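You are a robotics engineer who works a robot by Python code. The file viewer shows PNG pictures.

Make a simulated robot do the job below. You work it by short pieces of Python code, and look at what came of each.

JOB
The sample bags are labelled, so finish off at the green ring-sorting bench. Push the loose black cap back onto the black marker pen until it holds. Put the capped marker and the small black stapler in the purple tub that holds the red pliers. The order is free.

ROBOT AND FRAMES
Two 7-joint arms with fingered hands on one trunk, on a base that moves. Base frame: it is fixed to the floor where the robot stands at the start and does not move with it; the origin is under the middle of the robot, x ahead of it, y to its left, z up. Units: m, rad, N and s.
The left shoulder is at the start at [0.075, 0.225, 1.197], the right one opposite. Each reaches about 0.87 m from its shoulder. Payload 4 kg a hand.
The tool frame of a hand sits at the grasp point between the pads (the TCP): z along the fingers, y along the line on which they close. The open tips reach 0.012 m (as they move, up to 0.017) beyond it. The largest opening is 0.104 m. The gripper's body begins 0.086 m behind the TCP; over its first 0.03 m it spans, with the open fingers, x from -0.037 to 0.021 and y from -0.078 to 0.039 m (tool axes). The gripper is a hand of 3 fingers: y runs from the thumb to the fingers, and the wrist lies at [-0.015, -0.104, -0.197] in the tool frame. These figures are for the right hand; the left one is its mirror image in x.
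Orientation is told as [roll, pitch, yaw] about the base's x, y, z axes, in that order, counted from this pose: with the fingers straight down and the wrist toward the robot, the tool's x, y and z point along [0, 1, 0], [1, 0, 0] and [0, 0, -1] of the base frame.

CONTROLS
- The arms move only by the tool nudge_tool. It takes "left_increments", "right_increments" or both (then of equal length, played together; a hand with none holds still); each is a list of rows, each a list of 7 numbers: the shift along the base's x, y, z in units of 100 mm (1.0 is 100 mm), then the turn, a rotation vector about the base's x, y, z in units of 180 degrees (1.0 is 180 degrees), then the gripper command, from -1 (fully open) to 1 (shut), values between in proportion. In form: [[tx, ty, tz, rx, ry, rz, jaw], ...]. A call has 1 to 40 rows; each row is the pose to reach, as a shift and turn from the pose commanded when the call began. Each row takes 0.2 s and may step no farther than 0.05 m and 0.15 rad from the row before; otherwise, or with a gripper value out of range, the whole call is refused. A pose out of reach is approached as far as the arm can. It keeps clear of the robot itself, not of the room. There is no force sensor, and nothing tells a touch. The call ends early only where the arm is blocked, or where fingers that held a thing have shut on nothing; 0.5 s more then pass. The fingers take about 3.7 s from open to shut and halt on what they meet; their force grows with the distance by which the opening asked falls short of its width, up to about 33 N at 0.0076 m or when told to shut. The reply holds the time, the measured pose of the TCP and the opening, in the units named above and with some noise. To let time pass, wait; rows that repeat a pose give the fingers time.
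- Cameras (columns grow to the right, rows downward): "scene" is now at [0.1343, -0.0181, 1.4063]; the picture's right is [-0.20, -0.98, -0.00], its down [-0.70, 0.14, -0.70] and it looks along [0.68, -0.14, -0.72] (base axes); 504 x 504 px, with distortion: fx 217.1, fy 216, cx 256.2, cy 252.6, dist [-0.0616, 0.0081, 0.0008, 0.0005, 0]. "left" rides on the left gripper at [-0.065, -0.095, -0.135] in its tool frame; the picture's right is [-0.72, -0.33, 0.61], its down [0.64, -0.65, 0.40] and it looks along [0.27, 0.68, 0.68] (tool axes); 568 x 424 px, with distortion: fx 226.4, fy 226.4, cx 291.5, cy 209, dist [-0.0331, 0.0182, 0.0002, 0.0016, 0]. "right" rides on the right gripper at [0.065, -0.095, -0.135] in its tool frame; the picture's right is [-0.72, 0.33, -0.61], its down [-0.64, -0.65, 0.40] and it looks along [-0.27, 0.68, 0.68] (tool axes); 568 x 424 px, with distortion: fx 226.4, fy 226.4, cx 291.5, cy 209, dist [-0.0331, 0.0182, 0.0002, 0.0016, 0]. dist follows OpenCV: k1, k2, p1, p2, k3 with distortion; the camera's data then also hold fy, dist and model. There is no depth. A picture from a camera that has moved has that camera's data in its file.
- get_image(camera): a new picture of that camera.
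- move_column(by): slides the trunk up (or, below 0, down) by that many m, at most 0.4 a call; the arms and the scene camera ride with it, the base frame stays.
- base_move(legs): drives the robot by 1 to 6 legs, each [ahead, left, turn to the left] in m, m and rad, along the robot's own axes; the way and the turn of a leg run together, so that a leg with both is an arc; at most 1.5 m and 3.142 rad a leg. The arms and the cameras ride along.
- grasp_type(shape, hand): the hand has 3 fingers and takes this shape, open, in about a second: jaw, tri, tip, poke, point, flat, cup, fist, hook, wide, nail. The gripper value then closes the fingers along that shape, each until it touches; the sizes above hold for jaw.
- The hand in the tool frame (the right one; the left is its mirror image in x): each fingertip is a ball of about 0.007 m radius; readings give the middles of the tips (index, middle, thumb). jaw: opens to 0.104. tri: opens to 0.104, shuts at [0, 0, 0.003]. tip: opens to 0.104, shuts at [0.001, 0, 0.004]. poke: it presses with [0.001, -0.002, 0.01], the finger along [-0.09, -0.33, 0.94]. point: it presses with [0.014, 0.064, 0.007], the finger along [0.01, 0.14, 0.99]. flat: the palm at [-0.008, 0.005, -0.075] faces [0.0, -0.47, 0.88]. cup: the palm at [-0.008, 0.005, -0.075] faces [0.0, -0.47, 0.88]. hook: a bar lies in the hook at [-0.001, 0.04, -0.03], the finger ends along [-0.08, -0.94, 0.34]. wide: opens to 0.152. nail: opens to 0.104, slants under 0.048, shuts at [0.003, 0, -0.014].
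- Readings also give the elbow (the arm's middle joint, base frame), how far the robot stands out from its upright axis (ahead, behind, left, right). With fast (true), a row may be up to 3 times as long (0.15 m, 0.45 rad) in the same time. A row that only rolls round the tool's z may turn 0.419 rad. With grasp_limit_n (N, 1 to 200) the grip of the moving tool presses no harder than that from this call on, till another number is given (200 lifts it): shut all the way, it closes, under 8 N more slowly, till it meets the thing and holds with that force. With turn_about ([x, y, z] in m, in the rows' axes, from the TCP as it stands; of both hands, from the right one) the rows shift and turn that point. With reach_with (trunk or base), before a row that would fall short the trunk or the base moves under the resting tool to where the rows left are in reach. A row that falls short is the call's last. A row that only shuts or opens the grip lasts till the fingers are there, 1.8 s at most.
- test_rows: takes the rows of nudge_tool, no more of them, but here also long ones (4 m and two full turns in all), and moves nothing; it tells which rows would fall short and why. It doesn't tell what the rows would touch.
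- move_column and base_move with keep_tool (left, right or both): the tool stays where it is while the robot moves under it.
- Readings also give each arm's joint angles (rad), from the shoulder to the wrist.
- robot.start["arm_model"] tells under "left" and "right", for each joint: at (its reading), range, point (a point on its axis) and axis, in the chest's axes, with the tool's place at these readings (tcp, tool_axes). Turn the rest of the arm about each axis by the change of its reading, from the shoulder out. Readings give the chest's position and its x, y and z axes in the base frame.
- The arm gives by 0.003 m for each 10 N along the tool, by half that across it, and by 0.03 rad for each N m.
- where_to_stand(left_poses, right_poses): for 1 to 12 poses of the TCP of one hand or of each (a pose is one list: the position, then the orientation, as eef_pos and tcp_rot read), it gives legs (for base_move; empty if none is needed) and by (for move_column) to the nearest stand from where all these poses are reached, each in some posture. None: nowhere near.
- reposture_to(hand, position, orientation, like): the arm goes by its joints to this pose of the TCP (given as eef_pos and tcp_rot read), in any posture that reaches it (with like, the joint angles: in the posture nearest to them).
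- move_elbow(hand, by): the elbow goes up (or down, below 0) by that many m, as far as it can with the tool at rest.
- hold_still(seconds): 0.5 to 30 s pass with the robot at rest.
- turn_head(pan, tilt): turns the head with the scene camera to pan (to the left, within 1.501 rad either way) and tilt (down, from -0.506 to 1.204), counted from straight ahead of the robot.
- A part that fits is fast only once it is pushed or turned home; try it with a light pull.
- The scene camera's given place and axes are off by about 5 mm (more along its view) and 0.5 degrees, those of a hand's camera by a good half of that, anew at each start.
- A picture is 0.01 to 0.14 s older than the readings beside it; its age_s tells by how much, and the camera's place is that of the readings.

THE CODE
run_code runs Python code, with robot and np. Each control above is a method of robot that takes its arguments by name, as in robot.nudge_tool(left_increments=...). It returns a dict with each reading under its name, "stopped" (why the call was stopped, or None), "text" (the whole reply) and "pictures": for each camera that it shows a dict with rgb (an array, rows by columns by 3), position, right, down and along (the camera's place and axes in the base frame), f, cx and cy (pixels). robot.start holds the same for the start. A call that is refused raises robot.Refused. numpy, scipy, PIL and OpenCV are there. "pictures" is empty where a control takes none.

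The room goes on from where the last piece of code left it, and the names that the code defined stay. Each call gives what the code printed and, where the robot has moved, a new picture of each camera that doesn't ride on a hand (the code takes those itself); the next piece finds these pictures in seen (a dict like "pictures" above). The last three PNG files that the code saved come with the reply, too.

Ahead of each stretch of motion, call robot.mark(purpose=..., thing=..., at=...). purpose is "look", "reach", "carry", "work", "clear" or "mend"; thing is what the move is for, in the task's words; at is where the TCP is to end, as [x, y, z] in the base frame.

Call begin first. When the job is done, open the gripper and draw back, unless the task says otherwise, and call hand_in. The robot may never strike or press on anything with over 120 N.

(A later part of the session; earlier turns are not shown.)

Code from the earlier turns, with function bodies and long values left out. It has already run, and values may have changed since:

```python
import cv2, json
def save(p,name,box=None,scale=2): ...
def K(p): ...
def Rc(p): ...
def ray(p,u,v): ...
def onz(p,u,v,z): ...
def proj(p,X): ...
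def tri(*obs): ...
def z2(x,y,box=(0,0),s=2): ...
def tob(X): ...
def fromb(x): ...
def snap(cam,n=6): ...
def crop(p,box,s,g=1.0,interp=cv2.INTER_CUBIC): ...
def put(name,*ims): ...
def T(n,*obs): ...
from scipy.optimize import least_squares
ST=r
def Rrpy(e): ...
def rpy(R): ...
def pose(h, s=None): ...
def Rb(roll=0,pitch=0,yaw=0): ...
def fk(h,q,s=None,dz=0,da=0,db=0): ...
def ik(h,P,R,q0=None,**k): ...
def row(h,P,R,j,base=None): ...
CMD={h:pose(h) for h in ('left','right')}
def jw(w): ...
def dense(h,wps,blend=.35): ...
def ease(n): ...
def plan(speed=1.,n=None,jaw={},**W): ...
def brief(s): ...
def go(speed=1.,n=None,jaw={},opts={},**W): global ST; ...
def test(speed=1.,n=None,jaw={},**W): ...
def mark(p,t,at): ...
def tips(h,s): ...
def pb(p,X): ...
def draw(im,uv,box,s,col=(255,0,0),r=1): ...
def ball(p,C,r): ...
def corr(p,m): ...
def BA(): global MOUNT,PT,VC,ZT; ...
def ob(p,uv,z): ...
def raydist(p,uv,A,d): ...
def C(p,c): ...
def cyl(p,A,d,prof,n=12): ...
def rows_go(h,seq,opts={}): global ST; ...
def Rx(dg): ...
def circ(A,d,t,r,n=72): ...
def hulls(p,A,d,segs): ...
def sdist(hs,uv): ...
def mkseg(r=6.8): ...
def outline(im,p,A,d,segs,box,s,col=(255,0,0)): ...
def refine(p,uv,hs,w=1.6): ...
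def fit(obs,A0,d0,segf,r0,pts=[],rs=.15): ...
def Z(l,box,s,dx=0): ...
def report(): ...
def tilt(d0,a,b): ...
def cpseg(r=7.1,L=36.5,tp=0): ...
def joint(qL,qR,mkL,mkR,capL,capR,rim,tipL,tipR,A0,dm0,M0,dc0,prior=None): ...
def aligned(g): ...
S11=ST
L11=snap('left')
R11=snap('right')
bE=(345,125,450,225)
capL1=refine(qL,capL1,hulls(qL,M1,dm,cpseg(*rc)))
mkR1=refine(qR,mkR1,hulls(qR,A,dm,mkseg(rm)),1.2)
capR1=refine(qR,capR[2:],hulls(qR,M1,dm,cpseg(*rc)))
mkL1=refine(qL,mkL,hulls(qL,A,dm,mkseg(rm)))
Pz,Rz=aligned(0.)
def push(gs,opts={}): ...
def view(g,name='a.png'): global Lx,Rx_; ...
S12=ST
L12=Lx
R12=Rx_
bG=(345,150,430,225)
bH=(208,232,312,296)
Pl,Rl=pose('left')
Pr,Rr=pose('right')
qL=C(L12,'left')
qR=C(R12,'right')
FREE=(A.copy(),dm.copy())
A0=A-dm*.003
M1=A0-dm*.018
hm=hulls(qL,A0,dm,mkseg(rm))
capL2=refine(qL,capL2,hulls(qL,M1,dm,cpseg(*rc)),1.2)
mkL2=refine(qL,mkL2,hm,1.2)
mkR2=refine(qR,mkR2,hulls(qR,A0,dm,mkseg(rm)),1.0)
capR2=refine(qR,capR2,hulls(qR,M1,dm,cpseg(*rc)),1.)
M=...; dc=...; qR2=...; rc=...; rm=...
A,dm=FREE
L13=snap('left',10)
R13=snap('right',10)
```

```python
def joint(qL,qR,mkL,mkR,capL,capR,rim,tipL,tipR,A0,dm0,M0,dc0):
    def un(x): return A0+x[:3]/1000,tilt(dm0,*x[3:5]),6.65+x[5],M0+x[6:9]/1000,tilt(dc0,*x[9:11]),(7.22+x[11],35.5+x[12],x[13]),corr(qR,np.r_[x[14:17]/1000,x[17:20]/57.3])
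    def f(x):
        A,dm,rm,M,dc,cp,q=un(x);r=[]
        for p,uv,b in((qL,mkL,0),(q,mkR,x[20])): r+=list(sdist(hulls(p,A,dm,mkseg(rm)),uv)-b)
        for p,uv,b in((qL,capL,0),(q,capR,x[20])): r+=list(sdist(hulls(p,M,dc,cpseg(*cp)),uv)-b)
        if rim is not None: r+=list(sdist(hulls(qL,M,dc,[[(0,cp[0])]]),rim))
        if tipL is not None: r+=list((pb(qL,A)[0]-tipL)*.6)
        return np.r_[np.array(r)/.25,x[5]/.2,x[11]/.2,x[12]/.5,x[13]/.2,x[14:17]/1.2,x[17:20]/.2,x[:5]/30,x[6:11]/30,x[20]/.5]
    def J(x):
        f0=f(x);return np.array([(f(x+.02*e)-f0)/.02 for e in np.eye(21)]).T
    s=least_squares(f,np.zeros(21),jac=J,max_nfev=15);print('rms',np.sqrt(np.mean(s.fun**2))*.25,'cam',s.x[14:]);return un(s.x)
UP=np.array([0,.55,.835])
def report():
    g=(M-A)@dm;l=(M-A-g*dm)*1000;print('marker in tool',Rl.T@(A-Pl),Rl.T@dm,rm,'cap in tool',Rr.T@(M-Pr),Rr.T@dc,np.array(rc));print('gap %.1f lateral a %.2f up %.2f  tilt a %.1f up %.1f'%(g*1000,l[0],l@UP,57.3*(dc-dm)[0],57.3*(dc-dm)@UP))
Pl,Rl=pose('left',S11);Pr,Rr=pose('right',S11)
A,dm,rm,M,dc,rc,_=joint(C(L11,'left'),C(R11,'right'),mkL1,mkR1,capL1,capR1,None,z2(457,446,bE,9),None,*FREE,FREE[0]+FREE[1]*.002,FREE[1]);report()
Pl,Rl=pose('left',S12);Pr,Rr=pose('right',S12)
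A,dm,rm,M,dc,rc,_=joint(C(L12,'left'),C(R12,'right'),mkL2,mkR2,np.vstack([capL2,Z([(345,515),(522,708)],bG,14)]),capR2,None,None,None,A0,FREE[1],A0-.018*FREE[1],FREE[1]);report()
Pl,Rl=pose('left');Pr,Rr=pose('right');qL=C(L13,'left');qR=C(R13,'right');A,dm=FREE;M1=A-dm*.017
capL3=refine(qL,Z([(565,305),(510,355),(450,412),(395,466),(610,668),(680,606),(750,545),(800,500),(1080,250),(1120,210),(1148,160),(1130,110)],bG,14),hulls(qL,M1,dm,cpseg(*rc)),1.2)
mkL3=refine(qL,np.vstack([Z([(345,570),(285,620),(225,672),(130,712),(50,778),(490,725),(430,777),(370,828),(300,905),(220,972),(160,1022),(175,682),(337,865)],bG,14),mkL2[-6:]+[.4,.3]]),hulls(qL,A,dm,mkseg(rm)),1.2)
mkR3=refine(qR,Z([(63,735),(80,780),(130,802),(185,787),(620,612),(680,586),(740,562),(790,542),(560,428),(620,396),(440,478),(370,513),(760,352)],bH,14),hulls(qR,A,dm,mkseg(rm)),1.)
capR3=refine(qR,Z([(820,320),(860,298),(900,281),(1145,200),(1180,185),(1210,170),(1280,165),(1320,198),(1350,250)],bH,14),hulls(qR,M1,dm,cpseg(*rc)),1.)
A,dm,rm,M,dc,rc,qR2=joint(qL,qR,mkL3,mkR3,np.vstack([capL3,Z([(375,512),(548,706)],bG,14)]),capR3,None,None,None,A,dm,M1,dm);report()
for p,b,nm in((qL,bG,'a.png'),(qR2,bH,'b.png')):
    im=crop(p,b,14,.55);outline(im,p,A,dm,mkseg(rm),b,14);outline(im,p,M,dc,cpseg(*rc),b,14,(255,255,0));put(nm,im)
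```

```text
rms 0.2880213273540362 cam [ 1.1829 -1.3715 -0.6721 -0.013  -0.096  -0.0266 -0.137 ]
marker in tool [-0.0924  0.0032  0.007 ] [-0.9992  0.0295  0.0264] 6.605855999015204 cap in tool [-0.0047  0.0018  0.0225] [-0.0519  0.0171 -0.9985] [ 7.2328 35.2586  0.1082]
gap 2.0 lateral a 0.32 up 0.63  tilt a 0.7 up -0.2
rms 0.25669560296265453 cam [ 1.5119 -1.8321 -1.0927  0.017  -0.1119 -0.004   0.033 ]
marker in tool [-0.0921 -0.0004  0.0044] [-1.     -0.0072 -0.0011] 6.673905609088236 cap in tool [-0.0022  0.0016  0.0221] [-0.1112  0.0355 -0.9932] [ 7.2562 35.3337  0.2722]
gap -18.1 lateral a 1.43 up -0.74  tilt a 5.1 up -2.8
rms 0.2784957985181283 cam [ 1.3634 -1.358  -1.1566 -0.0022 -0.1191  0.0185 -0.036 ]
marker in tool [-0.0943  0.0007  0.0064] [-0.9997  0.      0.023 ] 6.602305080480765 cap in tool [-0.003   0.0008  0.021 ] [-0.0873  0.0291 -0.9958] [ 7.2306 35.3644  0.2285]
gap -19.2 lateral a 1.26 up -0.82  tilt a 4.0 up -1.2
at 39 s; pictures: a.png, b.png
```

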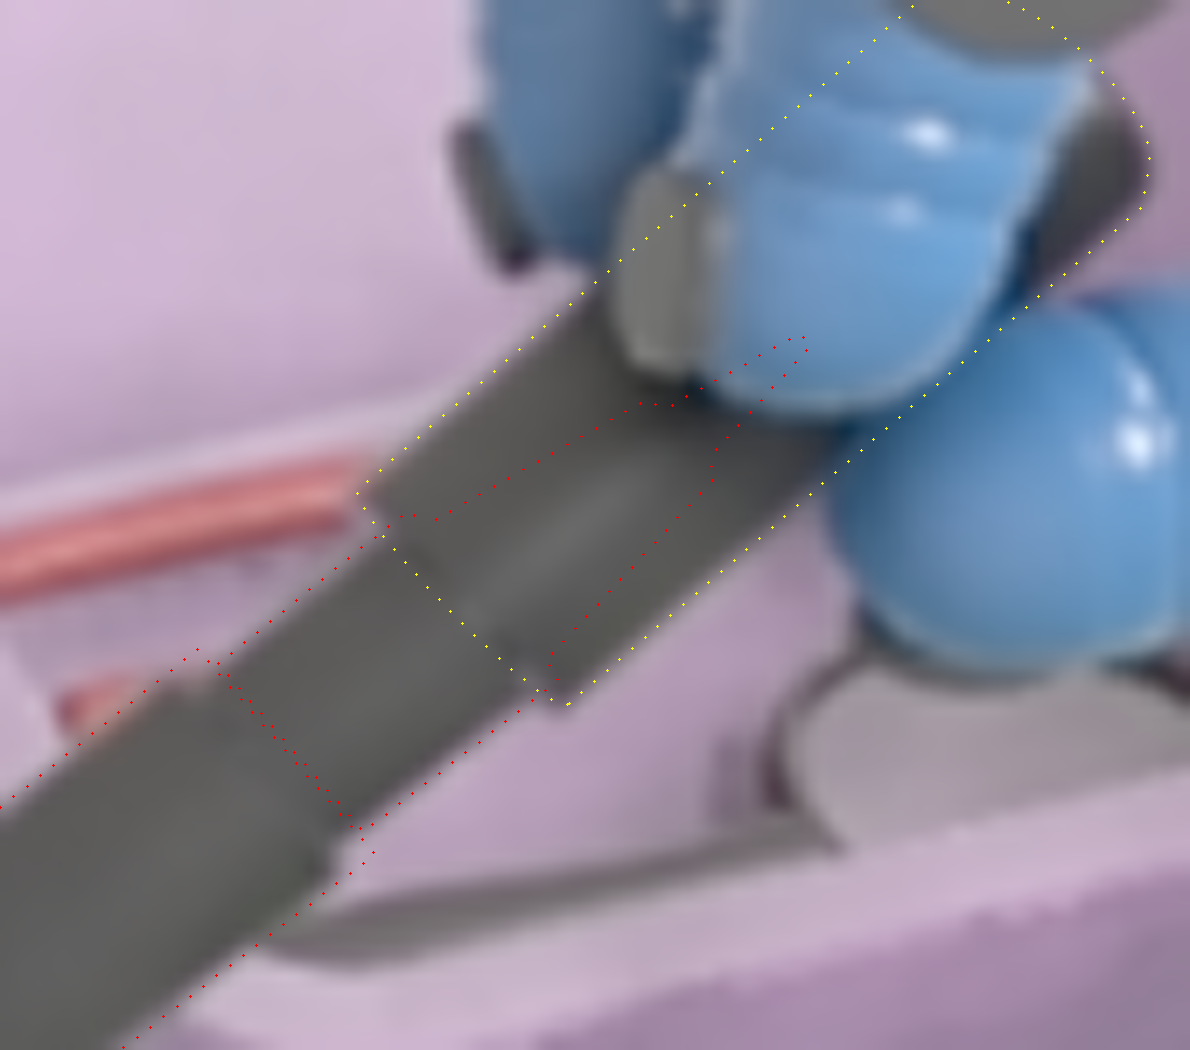

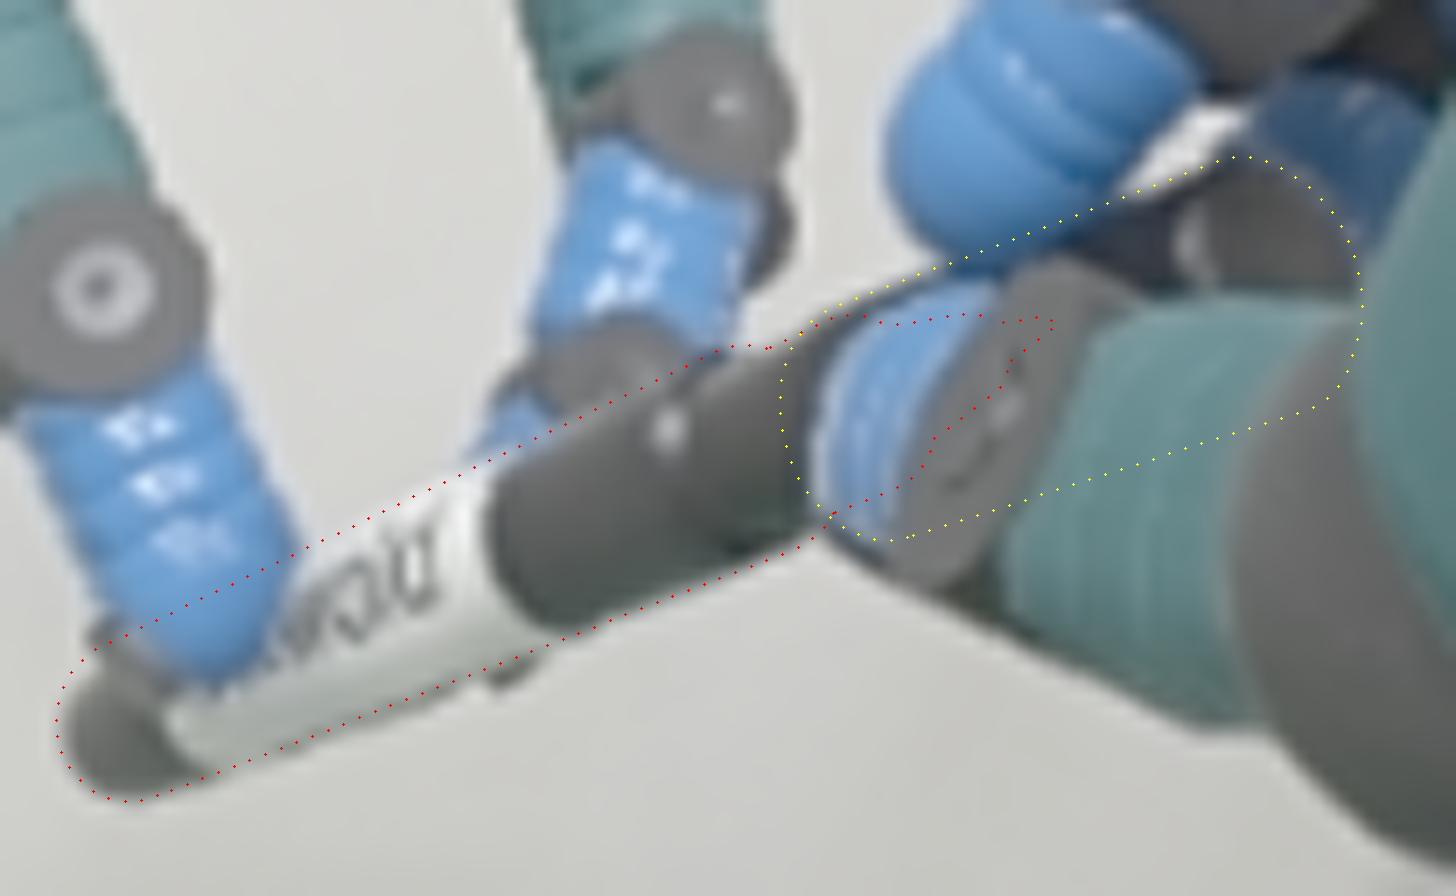

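```python
def ringd(p,A,d,t,r,uv):  # axial mismatch (mm) of ring points seen on the near surface
    out=[]
    for x in uv:
        o,v=ray(p,*x);o=tob(o)-A;v=tob(v);op=o-(o@d)*d;vp=v-(v@d)*d
        a=vp@vp;b=op@vp;c=op@op-(r/1000)**2;s=(-b-np.sqrt(max(b*b-a*c,0)))/a;out.append((o+s*v)@d*1000-t)
    return out
def joint(qL,qR,mkL,mkR,capL,capR,rings,A0,dm0,M0,dc0):
    def un(x): return A0+x[:3]/1000,tilt(dm0,*x[3:5]),6.65+x[5],M0+x[6:9]/1000,tilt(dc0,*x[9:11]),(7.22+x[11],35.5+x[12],x[13]),corr(qR,np.r_[x[14:17]/1000,x[17:20]/57.3])
    def f(x):
        A,dm,rm,M,dc,cp,q=un(x);r=[]
        for p,uv,b in((qL,mkL,0),(q,mkR,x[20])): r+=list(sdist(hulls(p,A,dm,mkseg(rm)),uv)-b)
        for p,uv,b in((qL,capL,0),(q,capR,x[20])): r+=list(sdist(hulls(p,M,dc,cpseg(*cp)),uv)-b)
        for c,t,uv in rings: r+=ringd(qL if c=='L' else q,*((M,dc,0,cp[0]) if t==0 else (A,dm,t,rm)),uv)
        return np.r_[np.array(r)/.25,x[5]/.2,x[11]/.2,x[12]/.5,x[13]/.2,x[14:17]/1.2,x[17:20]/.2,x[:5]/30,x[6:11]/30,x[20]/.5]
    def J(x):
        f0=f(x);return np.array([(f(x+.02*e)-f0)/.02 for e in np.eye(21)]).T
    x0=np.zeros(21);x0[14:17]=[1.3,-1.6,-1.1]
    s=least_squares(f,x0,jac=J,max_nfev=15);print('rms',np.sqrt(np.mean(s.fun**2))*.25,'cam',s.x[14:]);return un(s.x)
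A,dm=FREE
rings=[('L',-30.3,Z([(225,715),(300,808)],bG,14)),('L',0,Z([(425,550),(515,648)],bG,14)),('R',-53,Z([(490,540),(510,592)],bH,14))]
A,dm,rm,M,dc,rc,qR2=joint(qL,qR,mkL3,mkR3,np.vstack([capL3,Z([(375,512),(548,706)],bG,14)]),capR3,rings,A,dm,M1,dm);report()
ims=[]
for p,b,s in((qL,bG,11),(qR2,bH,10)):
    im=crop(p,b,s,.55);outline(im,p,A,dm,mkseg(rm),b,s);outline(im,p,M,dc,cpseg(*rc),b,s,(255,255,0));ims.append(im)
put('a.png',*ims)
put('b.png',crop(R13,(238,243,282,280),24,1.0,cv2.INTER_LANCZOS4))
```

```text
rms 0.2701134990557998 cam [ 0.7035 -1.8963 -1.5814  0.0226 -0.1772  0.0045  0.0269]
marker in tool [-0.093   0.0002  0.0057] [-0.9997 -0.0008  0.0238] 6.598277881331566 cap in tool [-0.0023  0.0012  0.0212] [-0.077   0.0266 -0.9967] [ 7.2076 35.3364  0.3853]
gap -18.1 lateral a 1.38 up -0.82  tilt a 3.5 up -1.0
at 39 s; pictures: a.png, b.png
```

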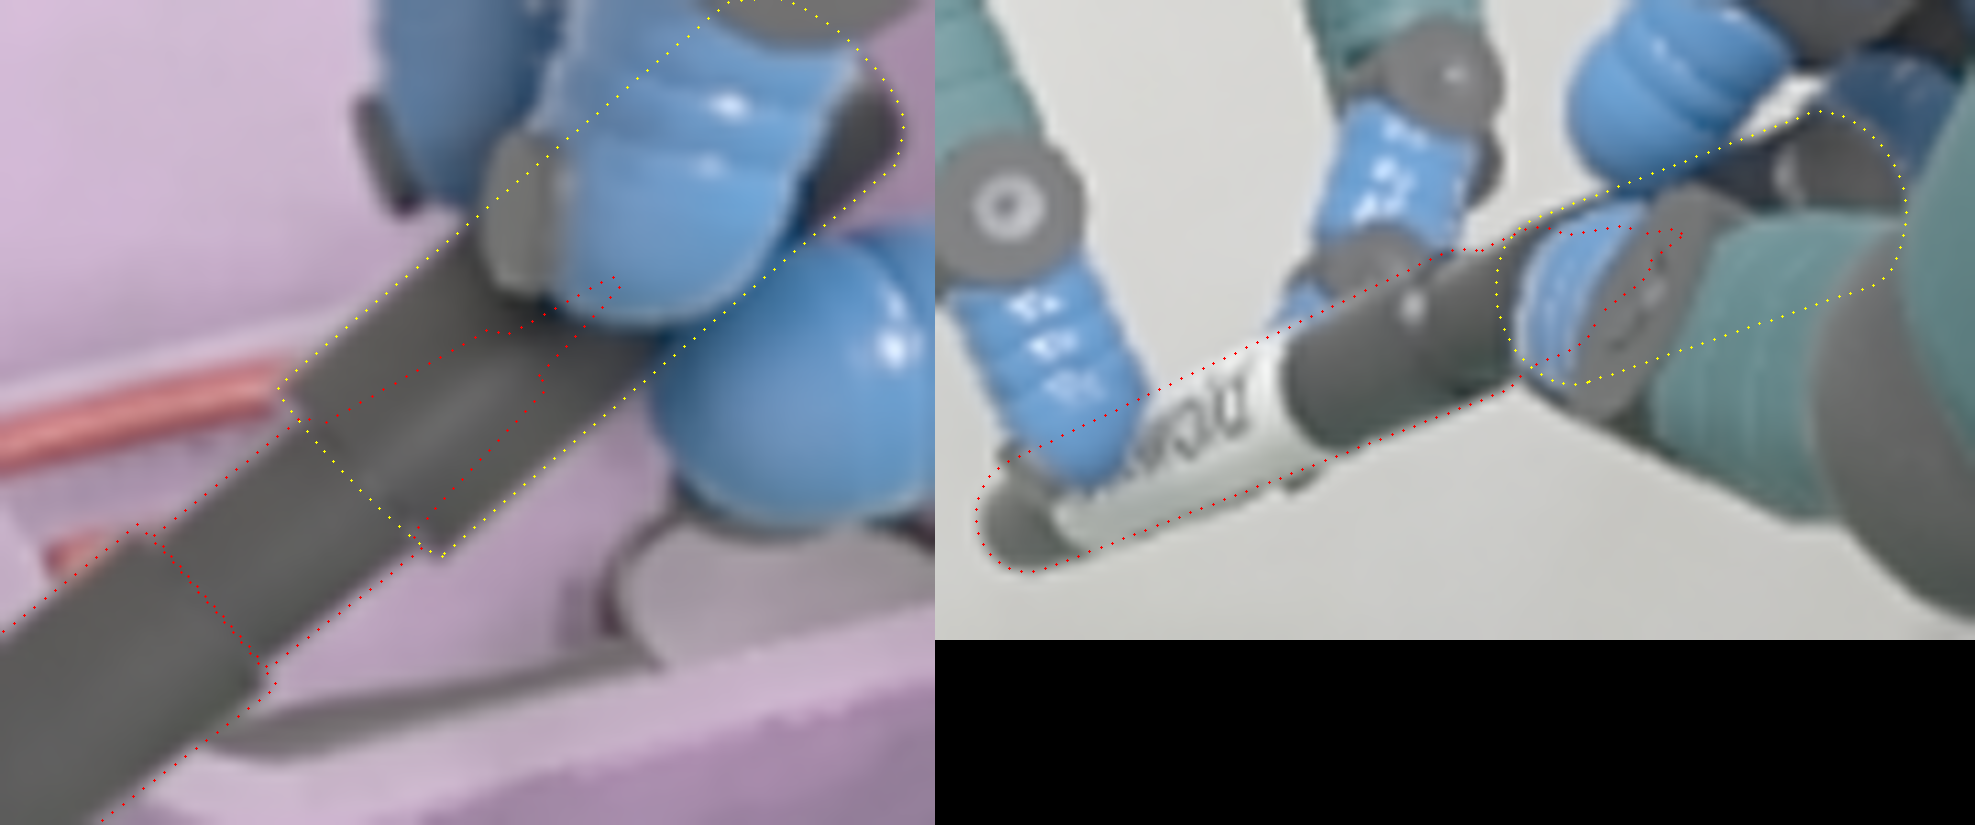

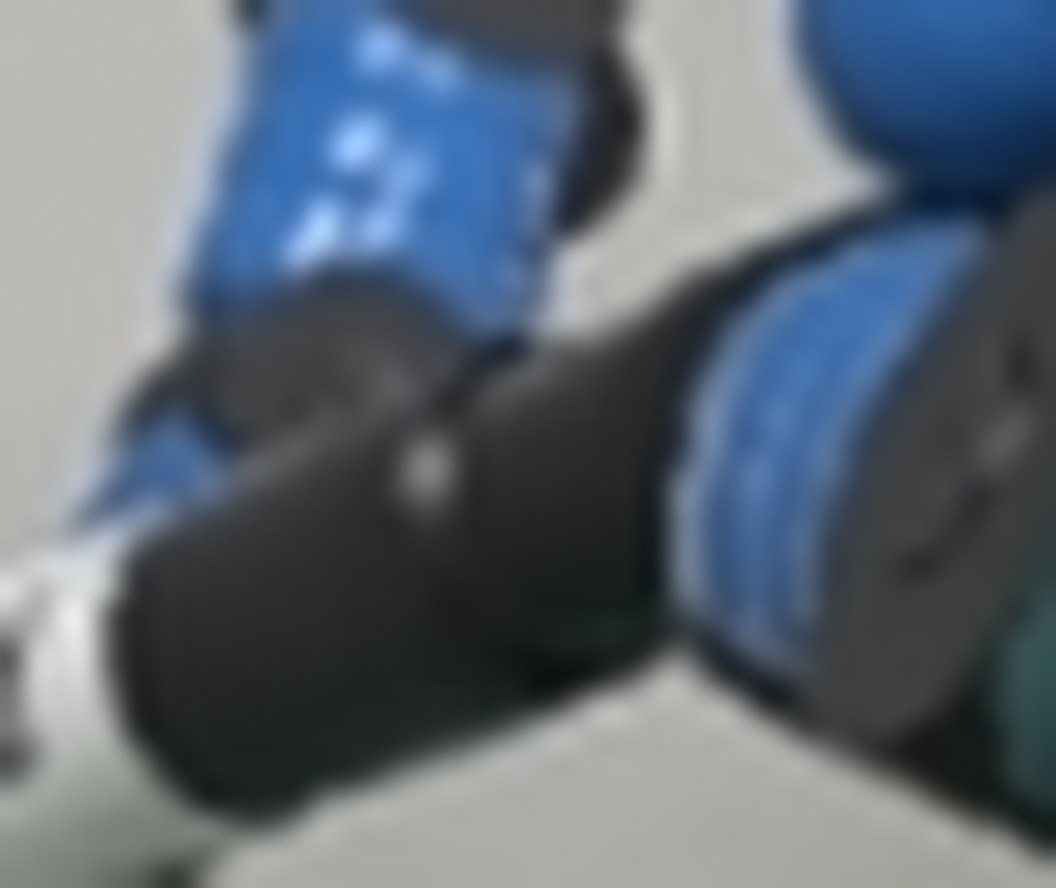

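```python
Pn,Rn=aligned(-.0175)
go(right=[(Pn,Rn)],n=3)
def edges(p,A,d,segs,rngs,w=1.3):
    o=tob(p['position']);pts=[]
    for sg,r,ts in rngs:
        for t in ts:
            X=A+d*t/1000;e=np.cross(d,X-o);e/=np.linalg.norm(e);pts.append(X+sg*e*r/1000)
    return refine(p,pb(p,pts),hulls(p,A,d,segs),w)
S14=ST;L14=snap('left',10);R14=snap('right',10)
put('a.png',crop(L14,bG,14,.5));put('b.png',crop(R14,bH,14,.5))
```

```text
t 40.3 stopped None
left [0.9001 1.0061 1.0004] [-35.1   0.    0. ] w 0.0123 err [0.0683 1.108  0.4   ] q [0.239, 0.693, -0.154, 1.887, 0.977, -1.093, 0.611] tips [[-0.0064, 0.0111, 0.0034], [0.0097, 0.0118, 0.003], [-0.0008, -0.0104, 0.0009]]
right [0.8962 0.9223 1.0529] [ 37.  -44.1  37.1] w 0.008 err [ 2.212  -0.0666  1.4668] q [1.049, 0.728, -1.41, 1.63, 1.216, 0.279, 0.443] tips [[0.0059, 0.0059, 0.0038], [-0.0111, 0.0122, 0.0038], [0.0013, -0.0101, 0.0021]]
at 40 s; pictures: scene, a.png, b.png
```

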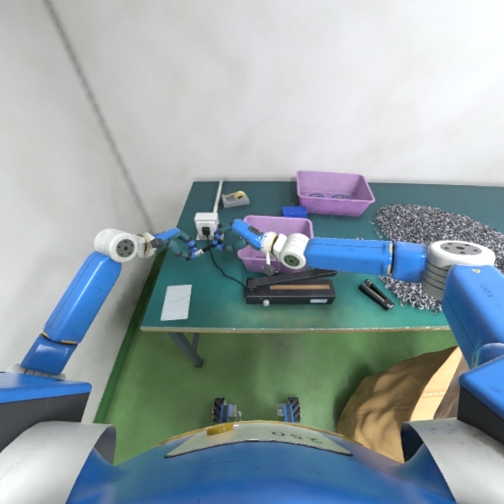

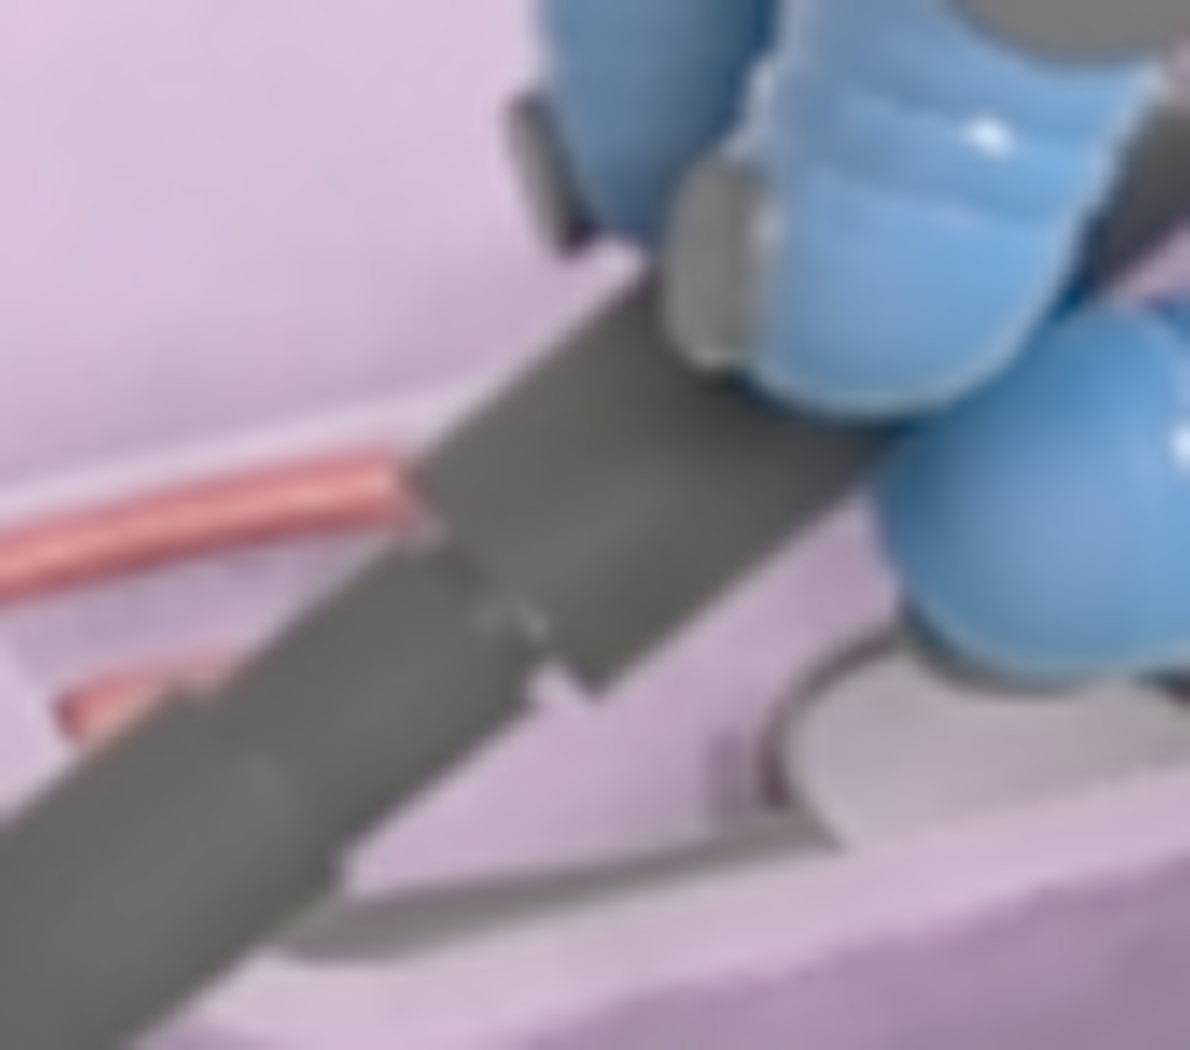

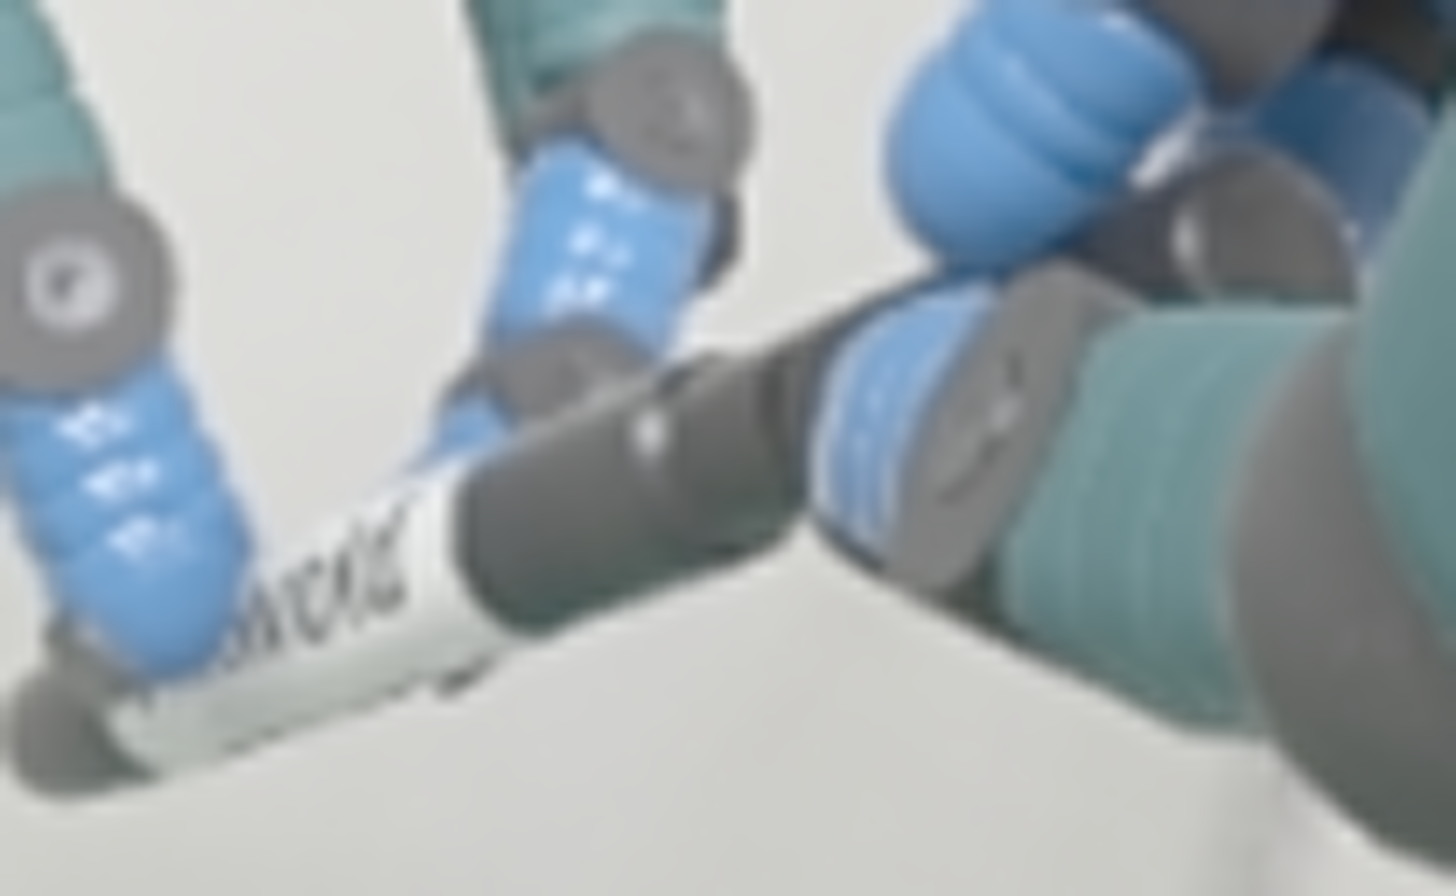

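```python
Pl,Rl=pose('left');Pr,Rr=pose('right');qL=C(L14,'left');qR=C(R14,'right');A=A-dm*.0007;M1=A-dm*.016
capL4=refine(qL,Z([(610,293),(550,345),(490,395),(440,440),(640,665),(710,610),(780,555),(840,508),(1130,270),(1170,236)],bG,14),hulls(qL,M1,dm,cpseg(*rc)),1.2)
mkL4=refine(qL,np.vstack([Z([(370,557),(300,612),(235,670),(130,718),(50,783),(500,728),(440,778),(380,826),(300,915),(220,980),(160,1028),(175,684),(345,875)],bG,14),mkL3[-6:]]),hulls(qL,A,dm,mkseg(rm)),1.2)
mkR4=refine(qR,Z([(8,740),(25,783),(70,802),(125,788),(580,619),(640,595),(700,572),(760,553),(530,423),(600,388),(400,480),(330,513),(710,351),(760,345)],bH,14),hulls(qR,A,dm,mkseg(rm)),1.)
capR4=refine(qR,Z([(830,311),(865,294),(900,279),(1145,190),(1175,172),(1280,162),(1320,198),(1350,255)],bH,14),hulls(qR,M1,dm,cpseg(*rc)),1.)
rings=[('L',-30.3,Z([(262,765)],bG,14)),('L',0,Z([(465,530),(545,640)],bG,14)),('R',-53,Z([(456,540),(478,598)],bH,14))]
A,dm,rm,M,dc,rc,qR2=joint(qL,qR,mkL4,mkR4,np.vstack([capL4,Z([(422,497),(575,682)],bG,14)]),capR4,rings,A,dm,M1,dm);report()
ims=[]
for p,b,s in((qL,bG,11),(qR2,bH,10)):
    im=crop(p,b,s,.55);outline(im,p,A,dm,mkseg(rm),b,s);outline(im,p,M,dc,cpseg(*rc),b,s,(255,255,0));ims.append(im)
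put('a.png',*ims)
put('b.png',*[crop(x,(250,235,312,280),15,.8,cv2.INTER_LANCZOS4) for x in (R11,R14)])
```

```text
rms 0.2735009419694742 cam [ 1.5232 -1.1671 -1.7323 -0.1087 -0.2491  0.0122 -0.0389]
marker in tool [-0.0929 -0.0003  0.0062] [-0.9998 -0.0181  0.0124] 6.7314679997593085 cap in tool [-0.0041  0.0006  0.0222] [-0.0577  0.0337 -0.9978] [ 7.331  34.8571  0.3262]
gap -16.0 lateral a 1.59 up -1.16  tilt a 0.2 up 0.4
at 40 s; pictures: a.png, b.png
```

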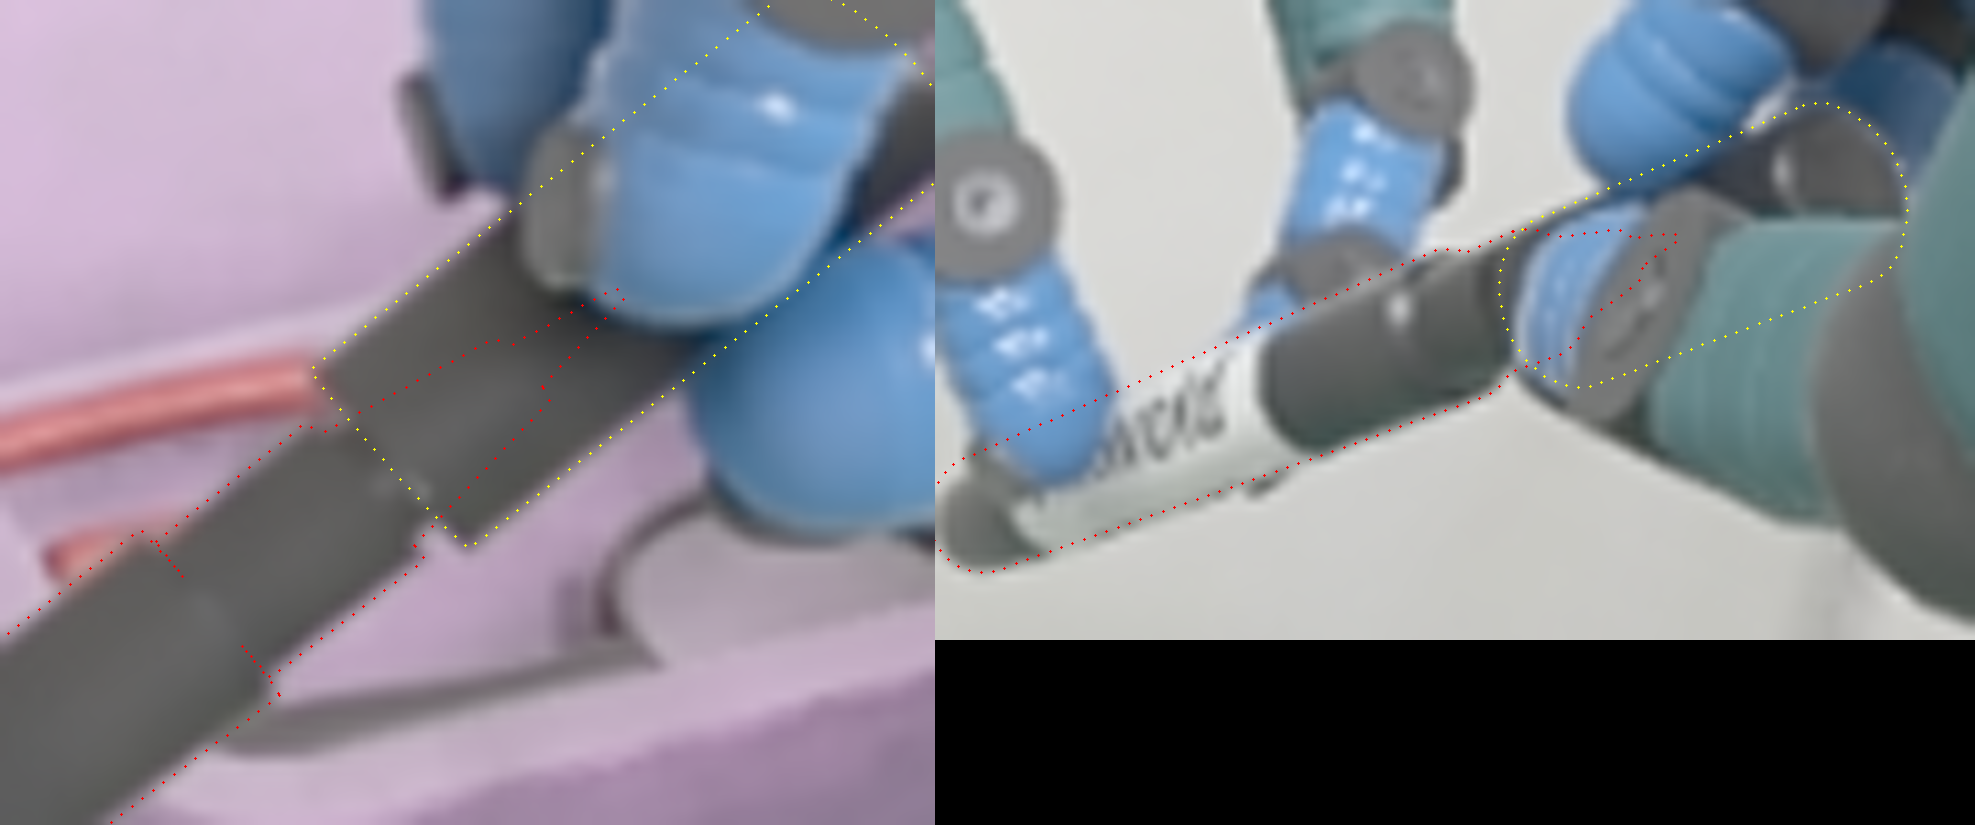

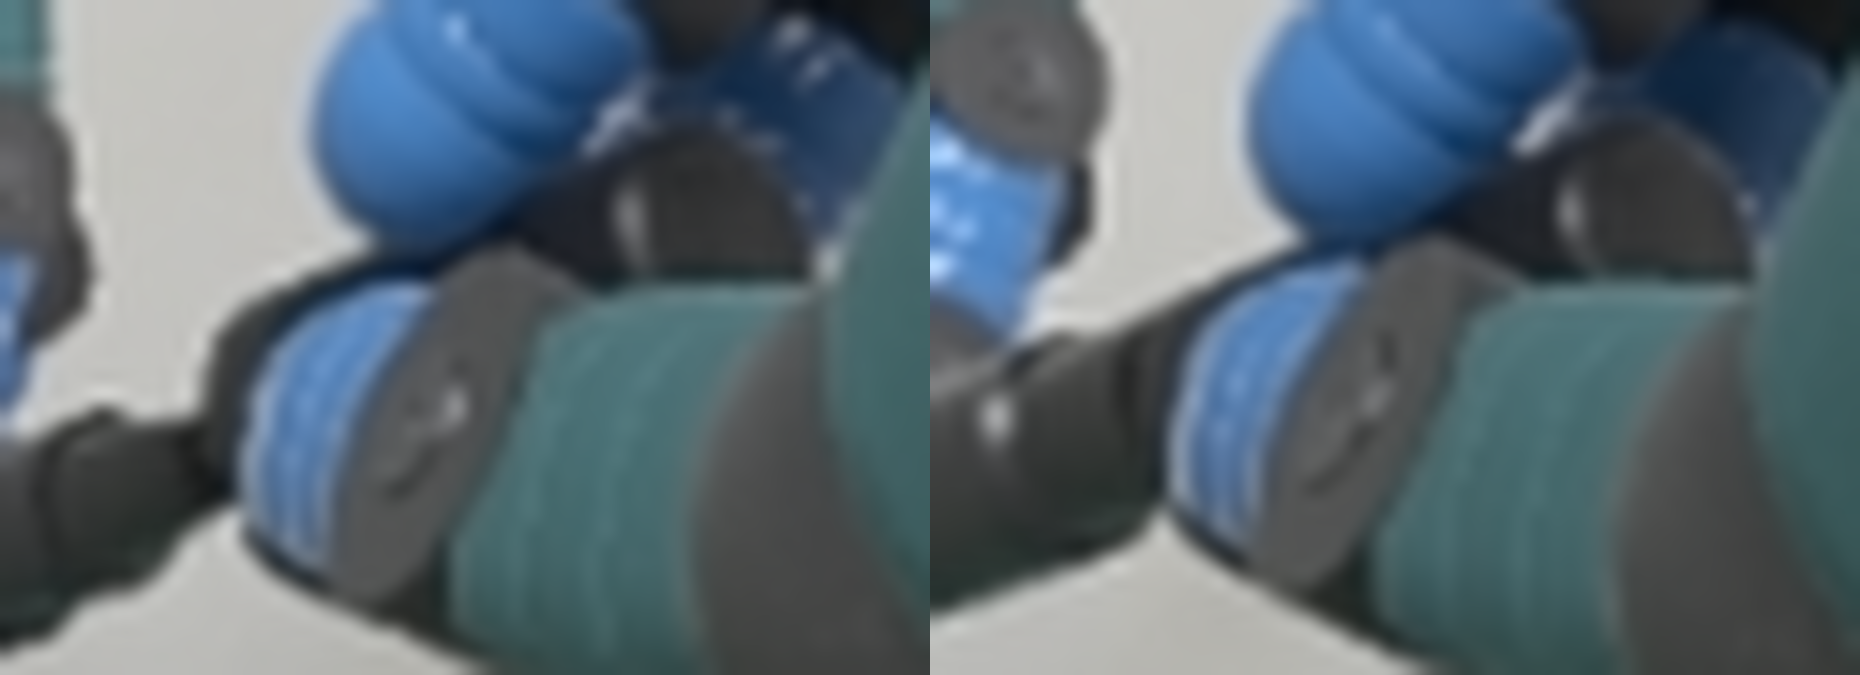

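```python
g=(M-A)@dm;l=M-A-g*dm
Pn=CMD['right'][0]-l-dm*.0005
go(right=[(Pn,CMD['right'][1])],n=2)
S15=ST;L15=snap('left',10);R15=snap('right',10)
bH=(205,232,309,296)
put('a.png',crop(L15,bG,14,.5));put('b.png',crop(R15,bH,14,.5))
```

```text
t 41.2 stopped None
left [0.9002 1.0063 1.0007] [-35.1   0.    0. ] w 0.0123 err [0.2047 1.2852 0.7   ] q [0.239, 0.695, -0.154, 1.888, 0.977, -1.093, 0.609] tips [[-0.0064, 0.0111, 0.0034], [0.0097, 0.0118, 0.003], [-0.0008, -0.0104, 0.0009]]
right [0.8946 0.9254 1.0513] [ 37.  -44.2  37.1] w 0.008 err [ 2.1799  1.9498 -0.7889] q [1.042, 0.724, -1.403, 1.632, 1.222, 0.274, 0.433] tips [[0.0059, 0.0059, 0.0038], [-0.0111, 0.0122, 0.0038], [0.0013, -0.0101, 0.0021]]
at 41 s; pictures: scene, a.png, b.png
```

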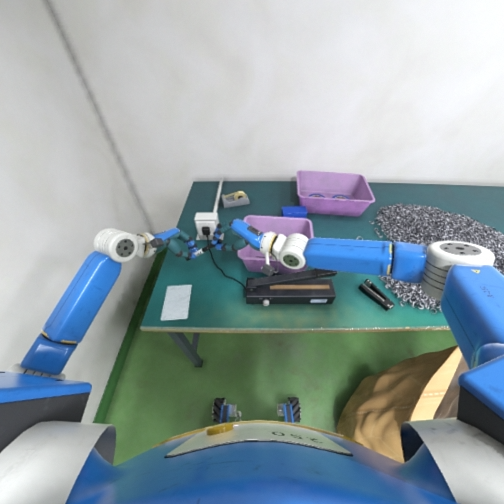

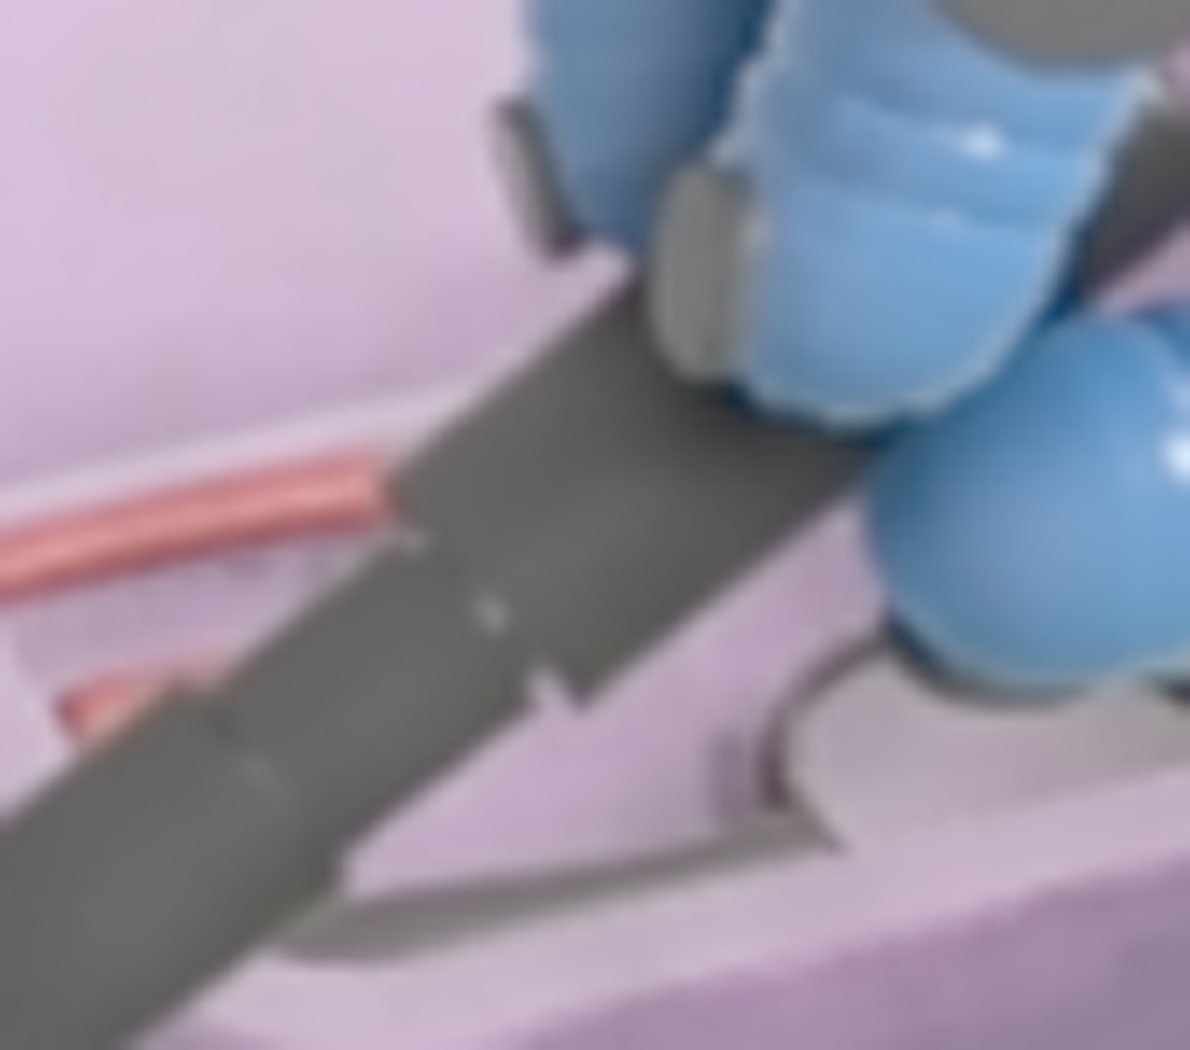

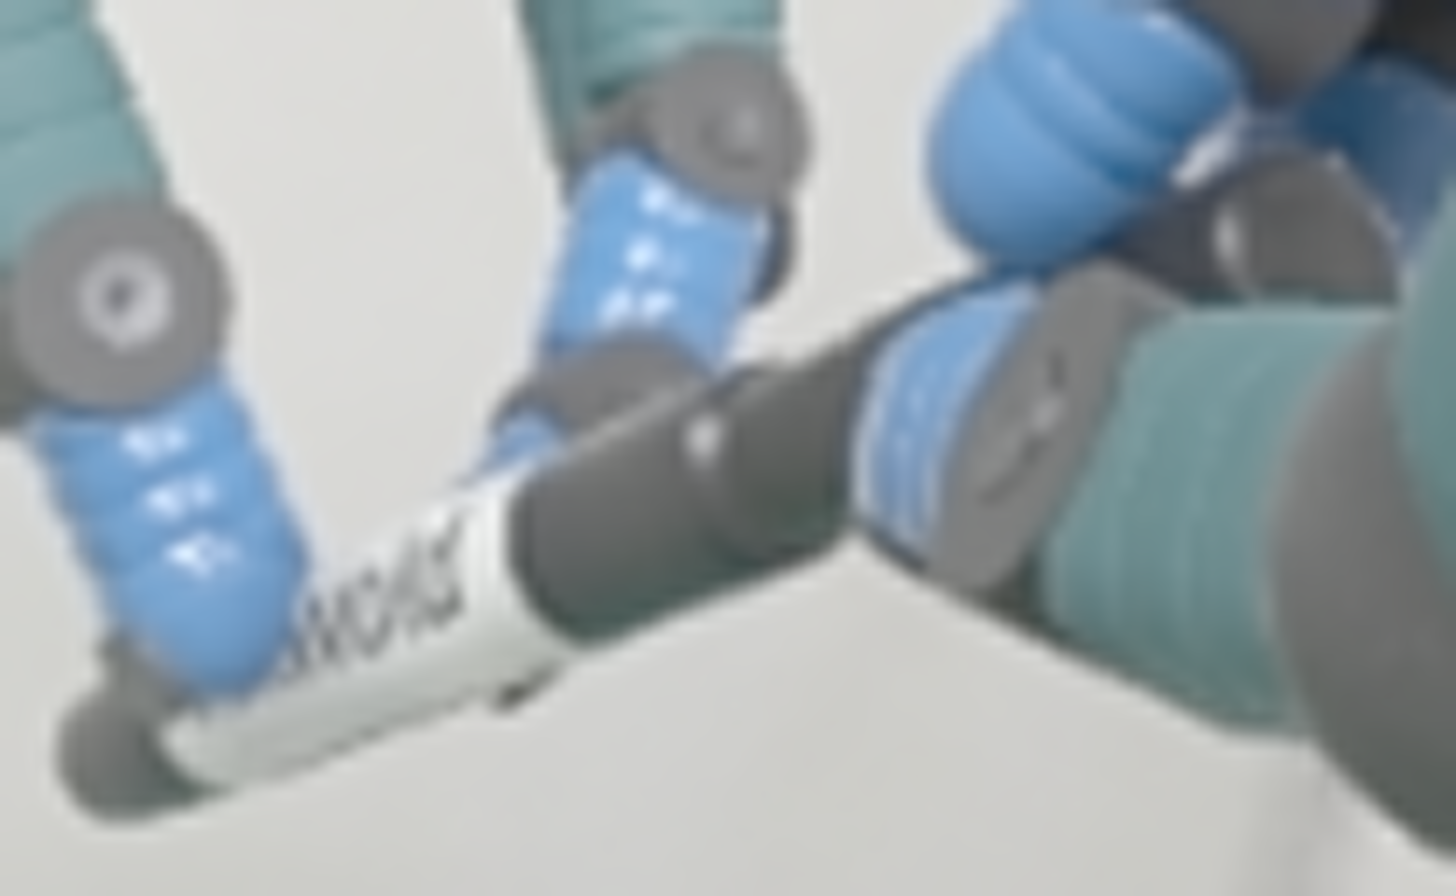

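```python
Pl,Rl=pose('left');Pr,Rr=pose('right');qL=C(L15,'left');qR=C(R15,'right');M1=A-dm*.0168
capL5=refine(qL,Z([(600,295),(540,347),(480,398),(425,446),(630,675),(700,620),(770,565),(830,519),(1130,274),(1170,240)],bG,14),hulls(qL,M1,dm,cpseg(*rc)),1.2)
mkL5=refine(qL,mkL4,hulls(qL,A,dm,mkseg(rm)),1.2)
mkR5=refine(qR,mkR4+[.85,1.0],hulls(qR,A,dm,mkseg(rm)),1.)
capR5=refine(qR,np.vstack([Z([(865,320),(905,296),(945,279)],bH,14),capR4[3:]]),hulls(qR,M1,dm,cpseg(*rc)),1.)
rings=[('L',-30.3,Z([(262,765)],bG,14)),('L',0,Z([(450,542),(540,655)],bG,14)),('R',-53,Z([(509,552),(532,610)],bH,14))]
A,dm,rm,M,dc,rc,qR2=joint(qL,qR,mkL5,mkR5,np.vstack([capL5,Z([(402,510),(568,694)],bG,14)]),capR5,rings,A,dm,M1,dm);report()
# direct local measure: signed distance of each silhouette edge from the marker axis
def sides(p,A,d,ts,r,sgs=(1,-1)):
    out=[]
    for sg in sgs:
        U=edges(p,A,d,[[(min(ts)-5,r),(max(ts)+5,r)]],[(sg,r,ts)],1.6);U=refine(p,U,hulls(p,A,d,[[(min(ts)-5,r),(max(ts)+5,r)]]),1.2)
        out.append(np.mean([raydist(p,u,A,d)[1] for u in U]))
    return np.array(out)
for n,ts,r in(('barrel',np.arange(-50,-33,2),6.7),('neck',np.arange(-28,-20,1),5.5),('cap',np.arange(-15,-4,1),7.2)):
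    s=sides(qL,A,dm,ts,r);print('L',n,s,s.mean())
print('R barrel',sides(qR2,A,dm,np.arange(-50,-33,2),6.7),'cap',[raydist(qR2,u,A,dm) for u in capR5[:5]])
```

```text
rms 0.2629391285651012 cam [ 2.1791 -1.5225 -1.1289 -0.0142 -0.1133  0.0343 -0.2111]
marker in tool [-0.0929 -0.0006  0.0055] [-0.9996 -0.0267 -0.0024] 6.764767536707241 cap in tool [-0.005   0.002   0.0197] [-0.0568  0.0404 -0.9976] [ 7.3441 35.0829  0.1995]
gap -16.9 lateral a 1.34 up -0.74  tilt a 0.9 up -0.2
L barrel [-6.5433  6.4867] -0.028333333333332877
L neck [-5.3662  5.3563] -0.004999999999999893
L cap [-8.0573  6.51  ] -0.7736363636363635
R barrel [-6.3133  6.5644] cap [(np.float64(-17.4), np.float64(-5.79)), (np.float64(-13.2), np.float64(-5.89)), (np.float64(-9.3), np.float64(-5.97)), (np.float64(12.0), np.float64(-5.24)), (np.float64(14.6), np.float64(-5.52))]
at 41 s; pictures: none, as the robot has not moved
```

```python
def direct():
    global Lq,Rq,qLd,qRd
    Lq=snap('left',8);Rq=snap('right',8)
    qLd=dict(qL);qLd['rgb']=Lq['rgb'];qRd=dict(qR2);qRd['rgb']=Rq['rgb']
    n=sides(qLd,A,dm,np.arange(-28,-21,1),5.5);c=sides(qLd,A,dm,np.arange(-14,-5,1),7.2)
    oL=c.mean()-n.mean()
    b=sides(qRd,A+SH,dm,np.arange(-48,-33,2),6.5)
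    U=refine(qRd,capR5[1:3],hulls(qRd,M,dc,cpseg(*rc)),1.);ct=np.mean([raydist(qRd,u,A+SH,dm)[1] for u in U])
    oR=ct+7.15-b.mean()
    N=[]
    for p in (qLd,qRd):
        v=np.cross(M-tob(p['position']),dm);N.append(v/np.linalg.norm(v))
    l=np.linalg.solve(np.array(N+[dm]),[oL,oR,0])
    print('L neck',n,'cap',c,'R barrel',b,'cap',ct,'offsets',oL,oR,'a %.2f up %.2f'%(l[0],l@UP))
    put('a.png',crop(Lq,bG,11,.5),crop(Rq,bH,10,.5));return l/1000
SH=np.zeros(3);l=direct()
go(right=[(CMD['right'][0]-l,CMD['right'][1])],n=2)
SH=l*.8;l=direct()
```

```text
L neck [-5.3929  5.3643] cap [-8.0567  6.5133] R barrel [-6.2025  6.5525] cap -5.93 offsets -0.7573809523809523 1.0450000000000004 a 1.35 up -0.64
t 42.0 stopped None
left [0.9002 1.0062 1.0007] [-35.1   0.    0. ] w 0.0123 err [0.2483 1.1952 0.7   ] q [0.239, 0.695, -0.154, 1.888, 0.977, -1.093, 0.609] tips [[-0.0049, 0.0113, 0.0028], [0.0112, 0.0108, 0.0022], [-0.0008, -0.0104, 0.0009]]
right [0.8925 0.9236 1.0542] [ 37.  -44.2  37.1] w 0.0067 err [ 1.4527 -0.3447  1.6113] q [1.037, 0.726, -1.396, 1.639, 1.225, 0.267, 0.426] tips [[0.0059, 0.0059, 0.0038], [-0.0114, 0.0115, 0.0042], [0.0005, -0.0119, 0.0031]]
L neck [-5.9114  4.8043] cap [-7.4544  7.1211] R barrel [-5.7575  7.1188] cap -6.21 offsets 0.38690476190476275 0.25937500000000036 a -0.23 up -0.35
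at 42 s; pictures: scene, a.png
```

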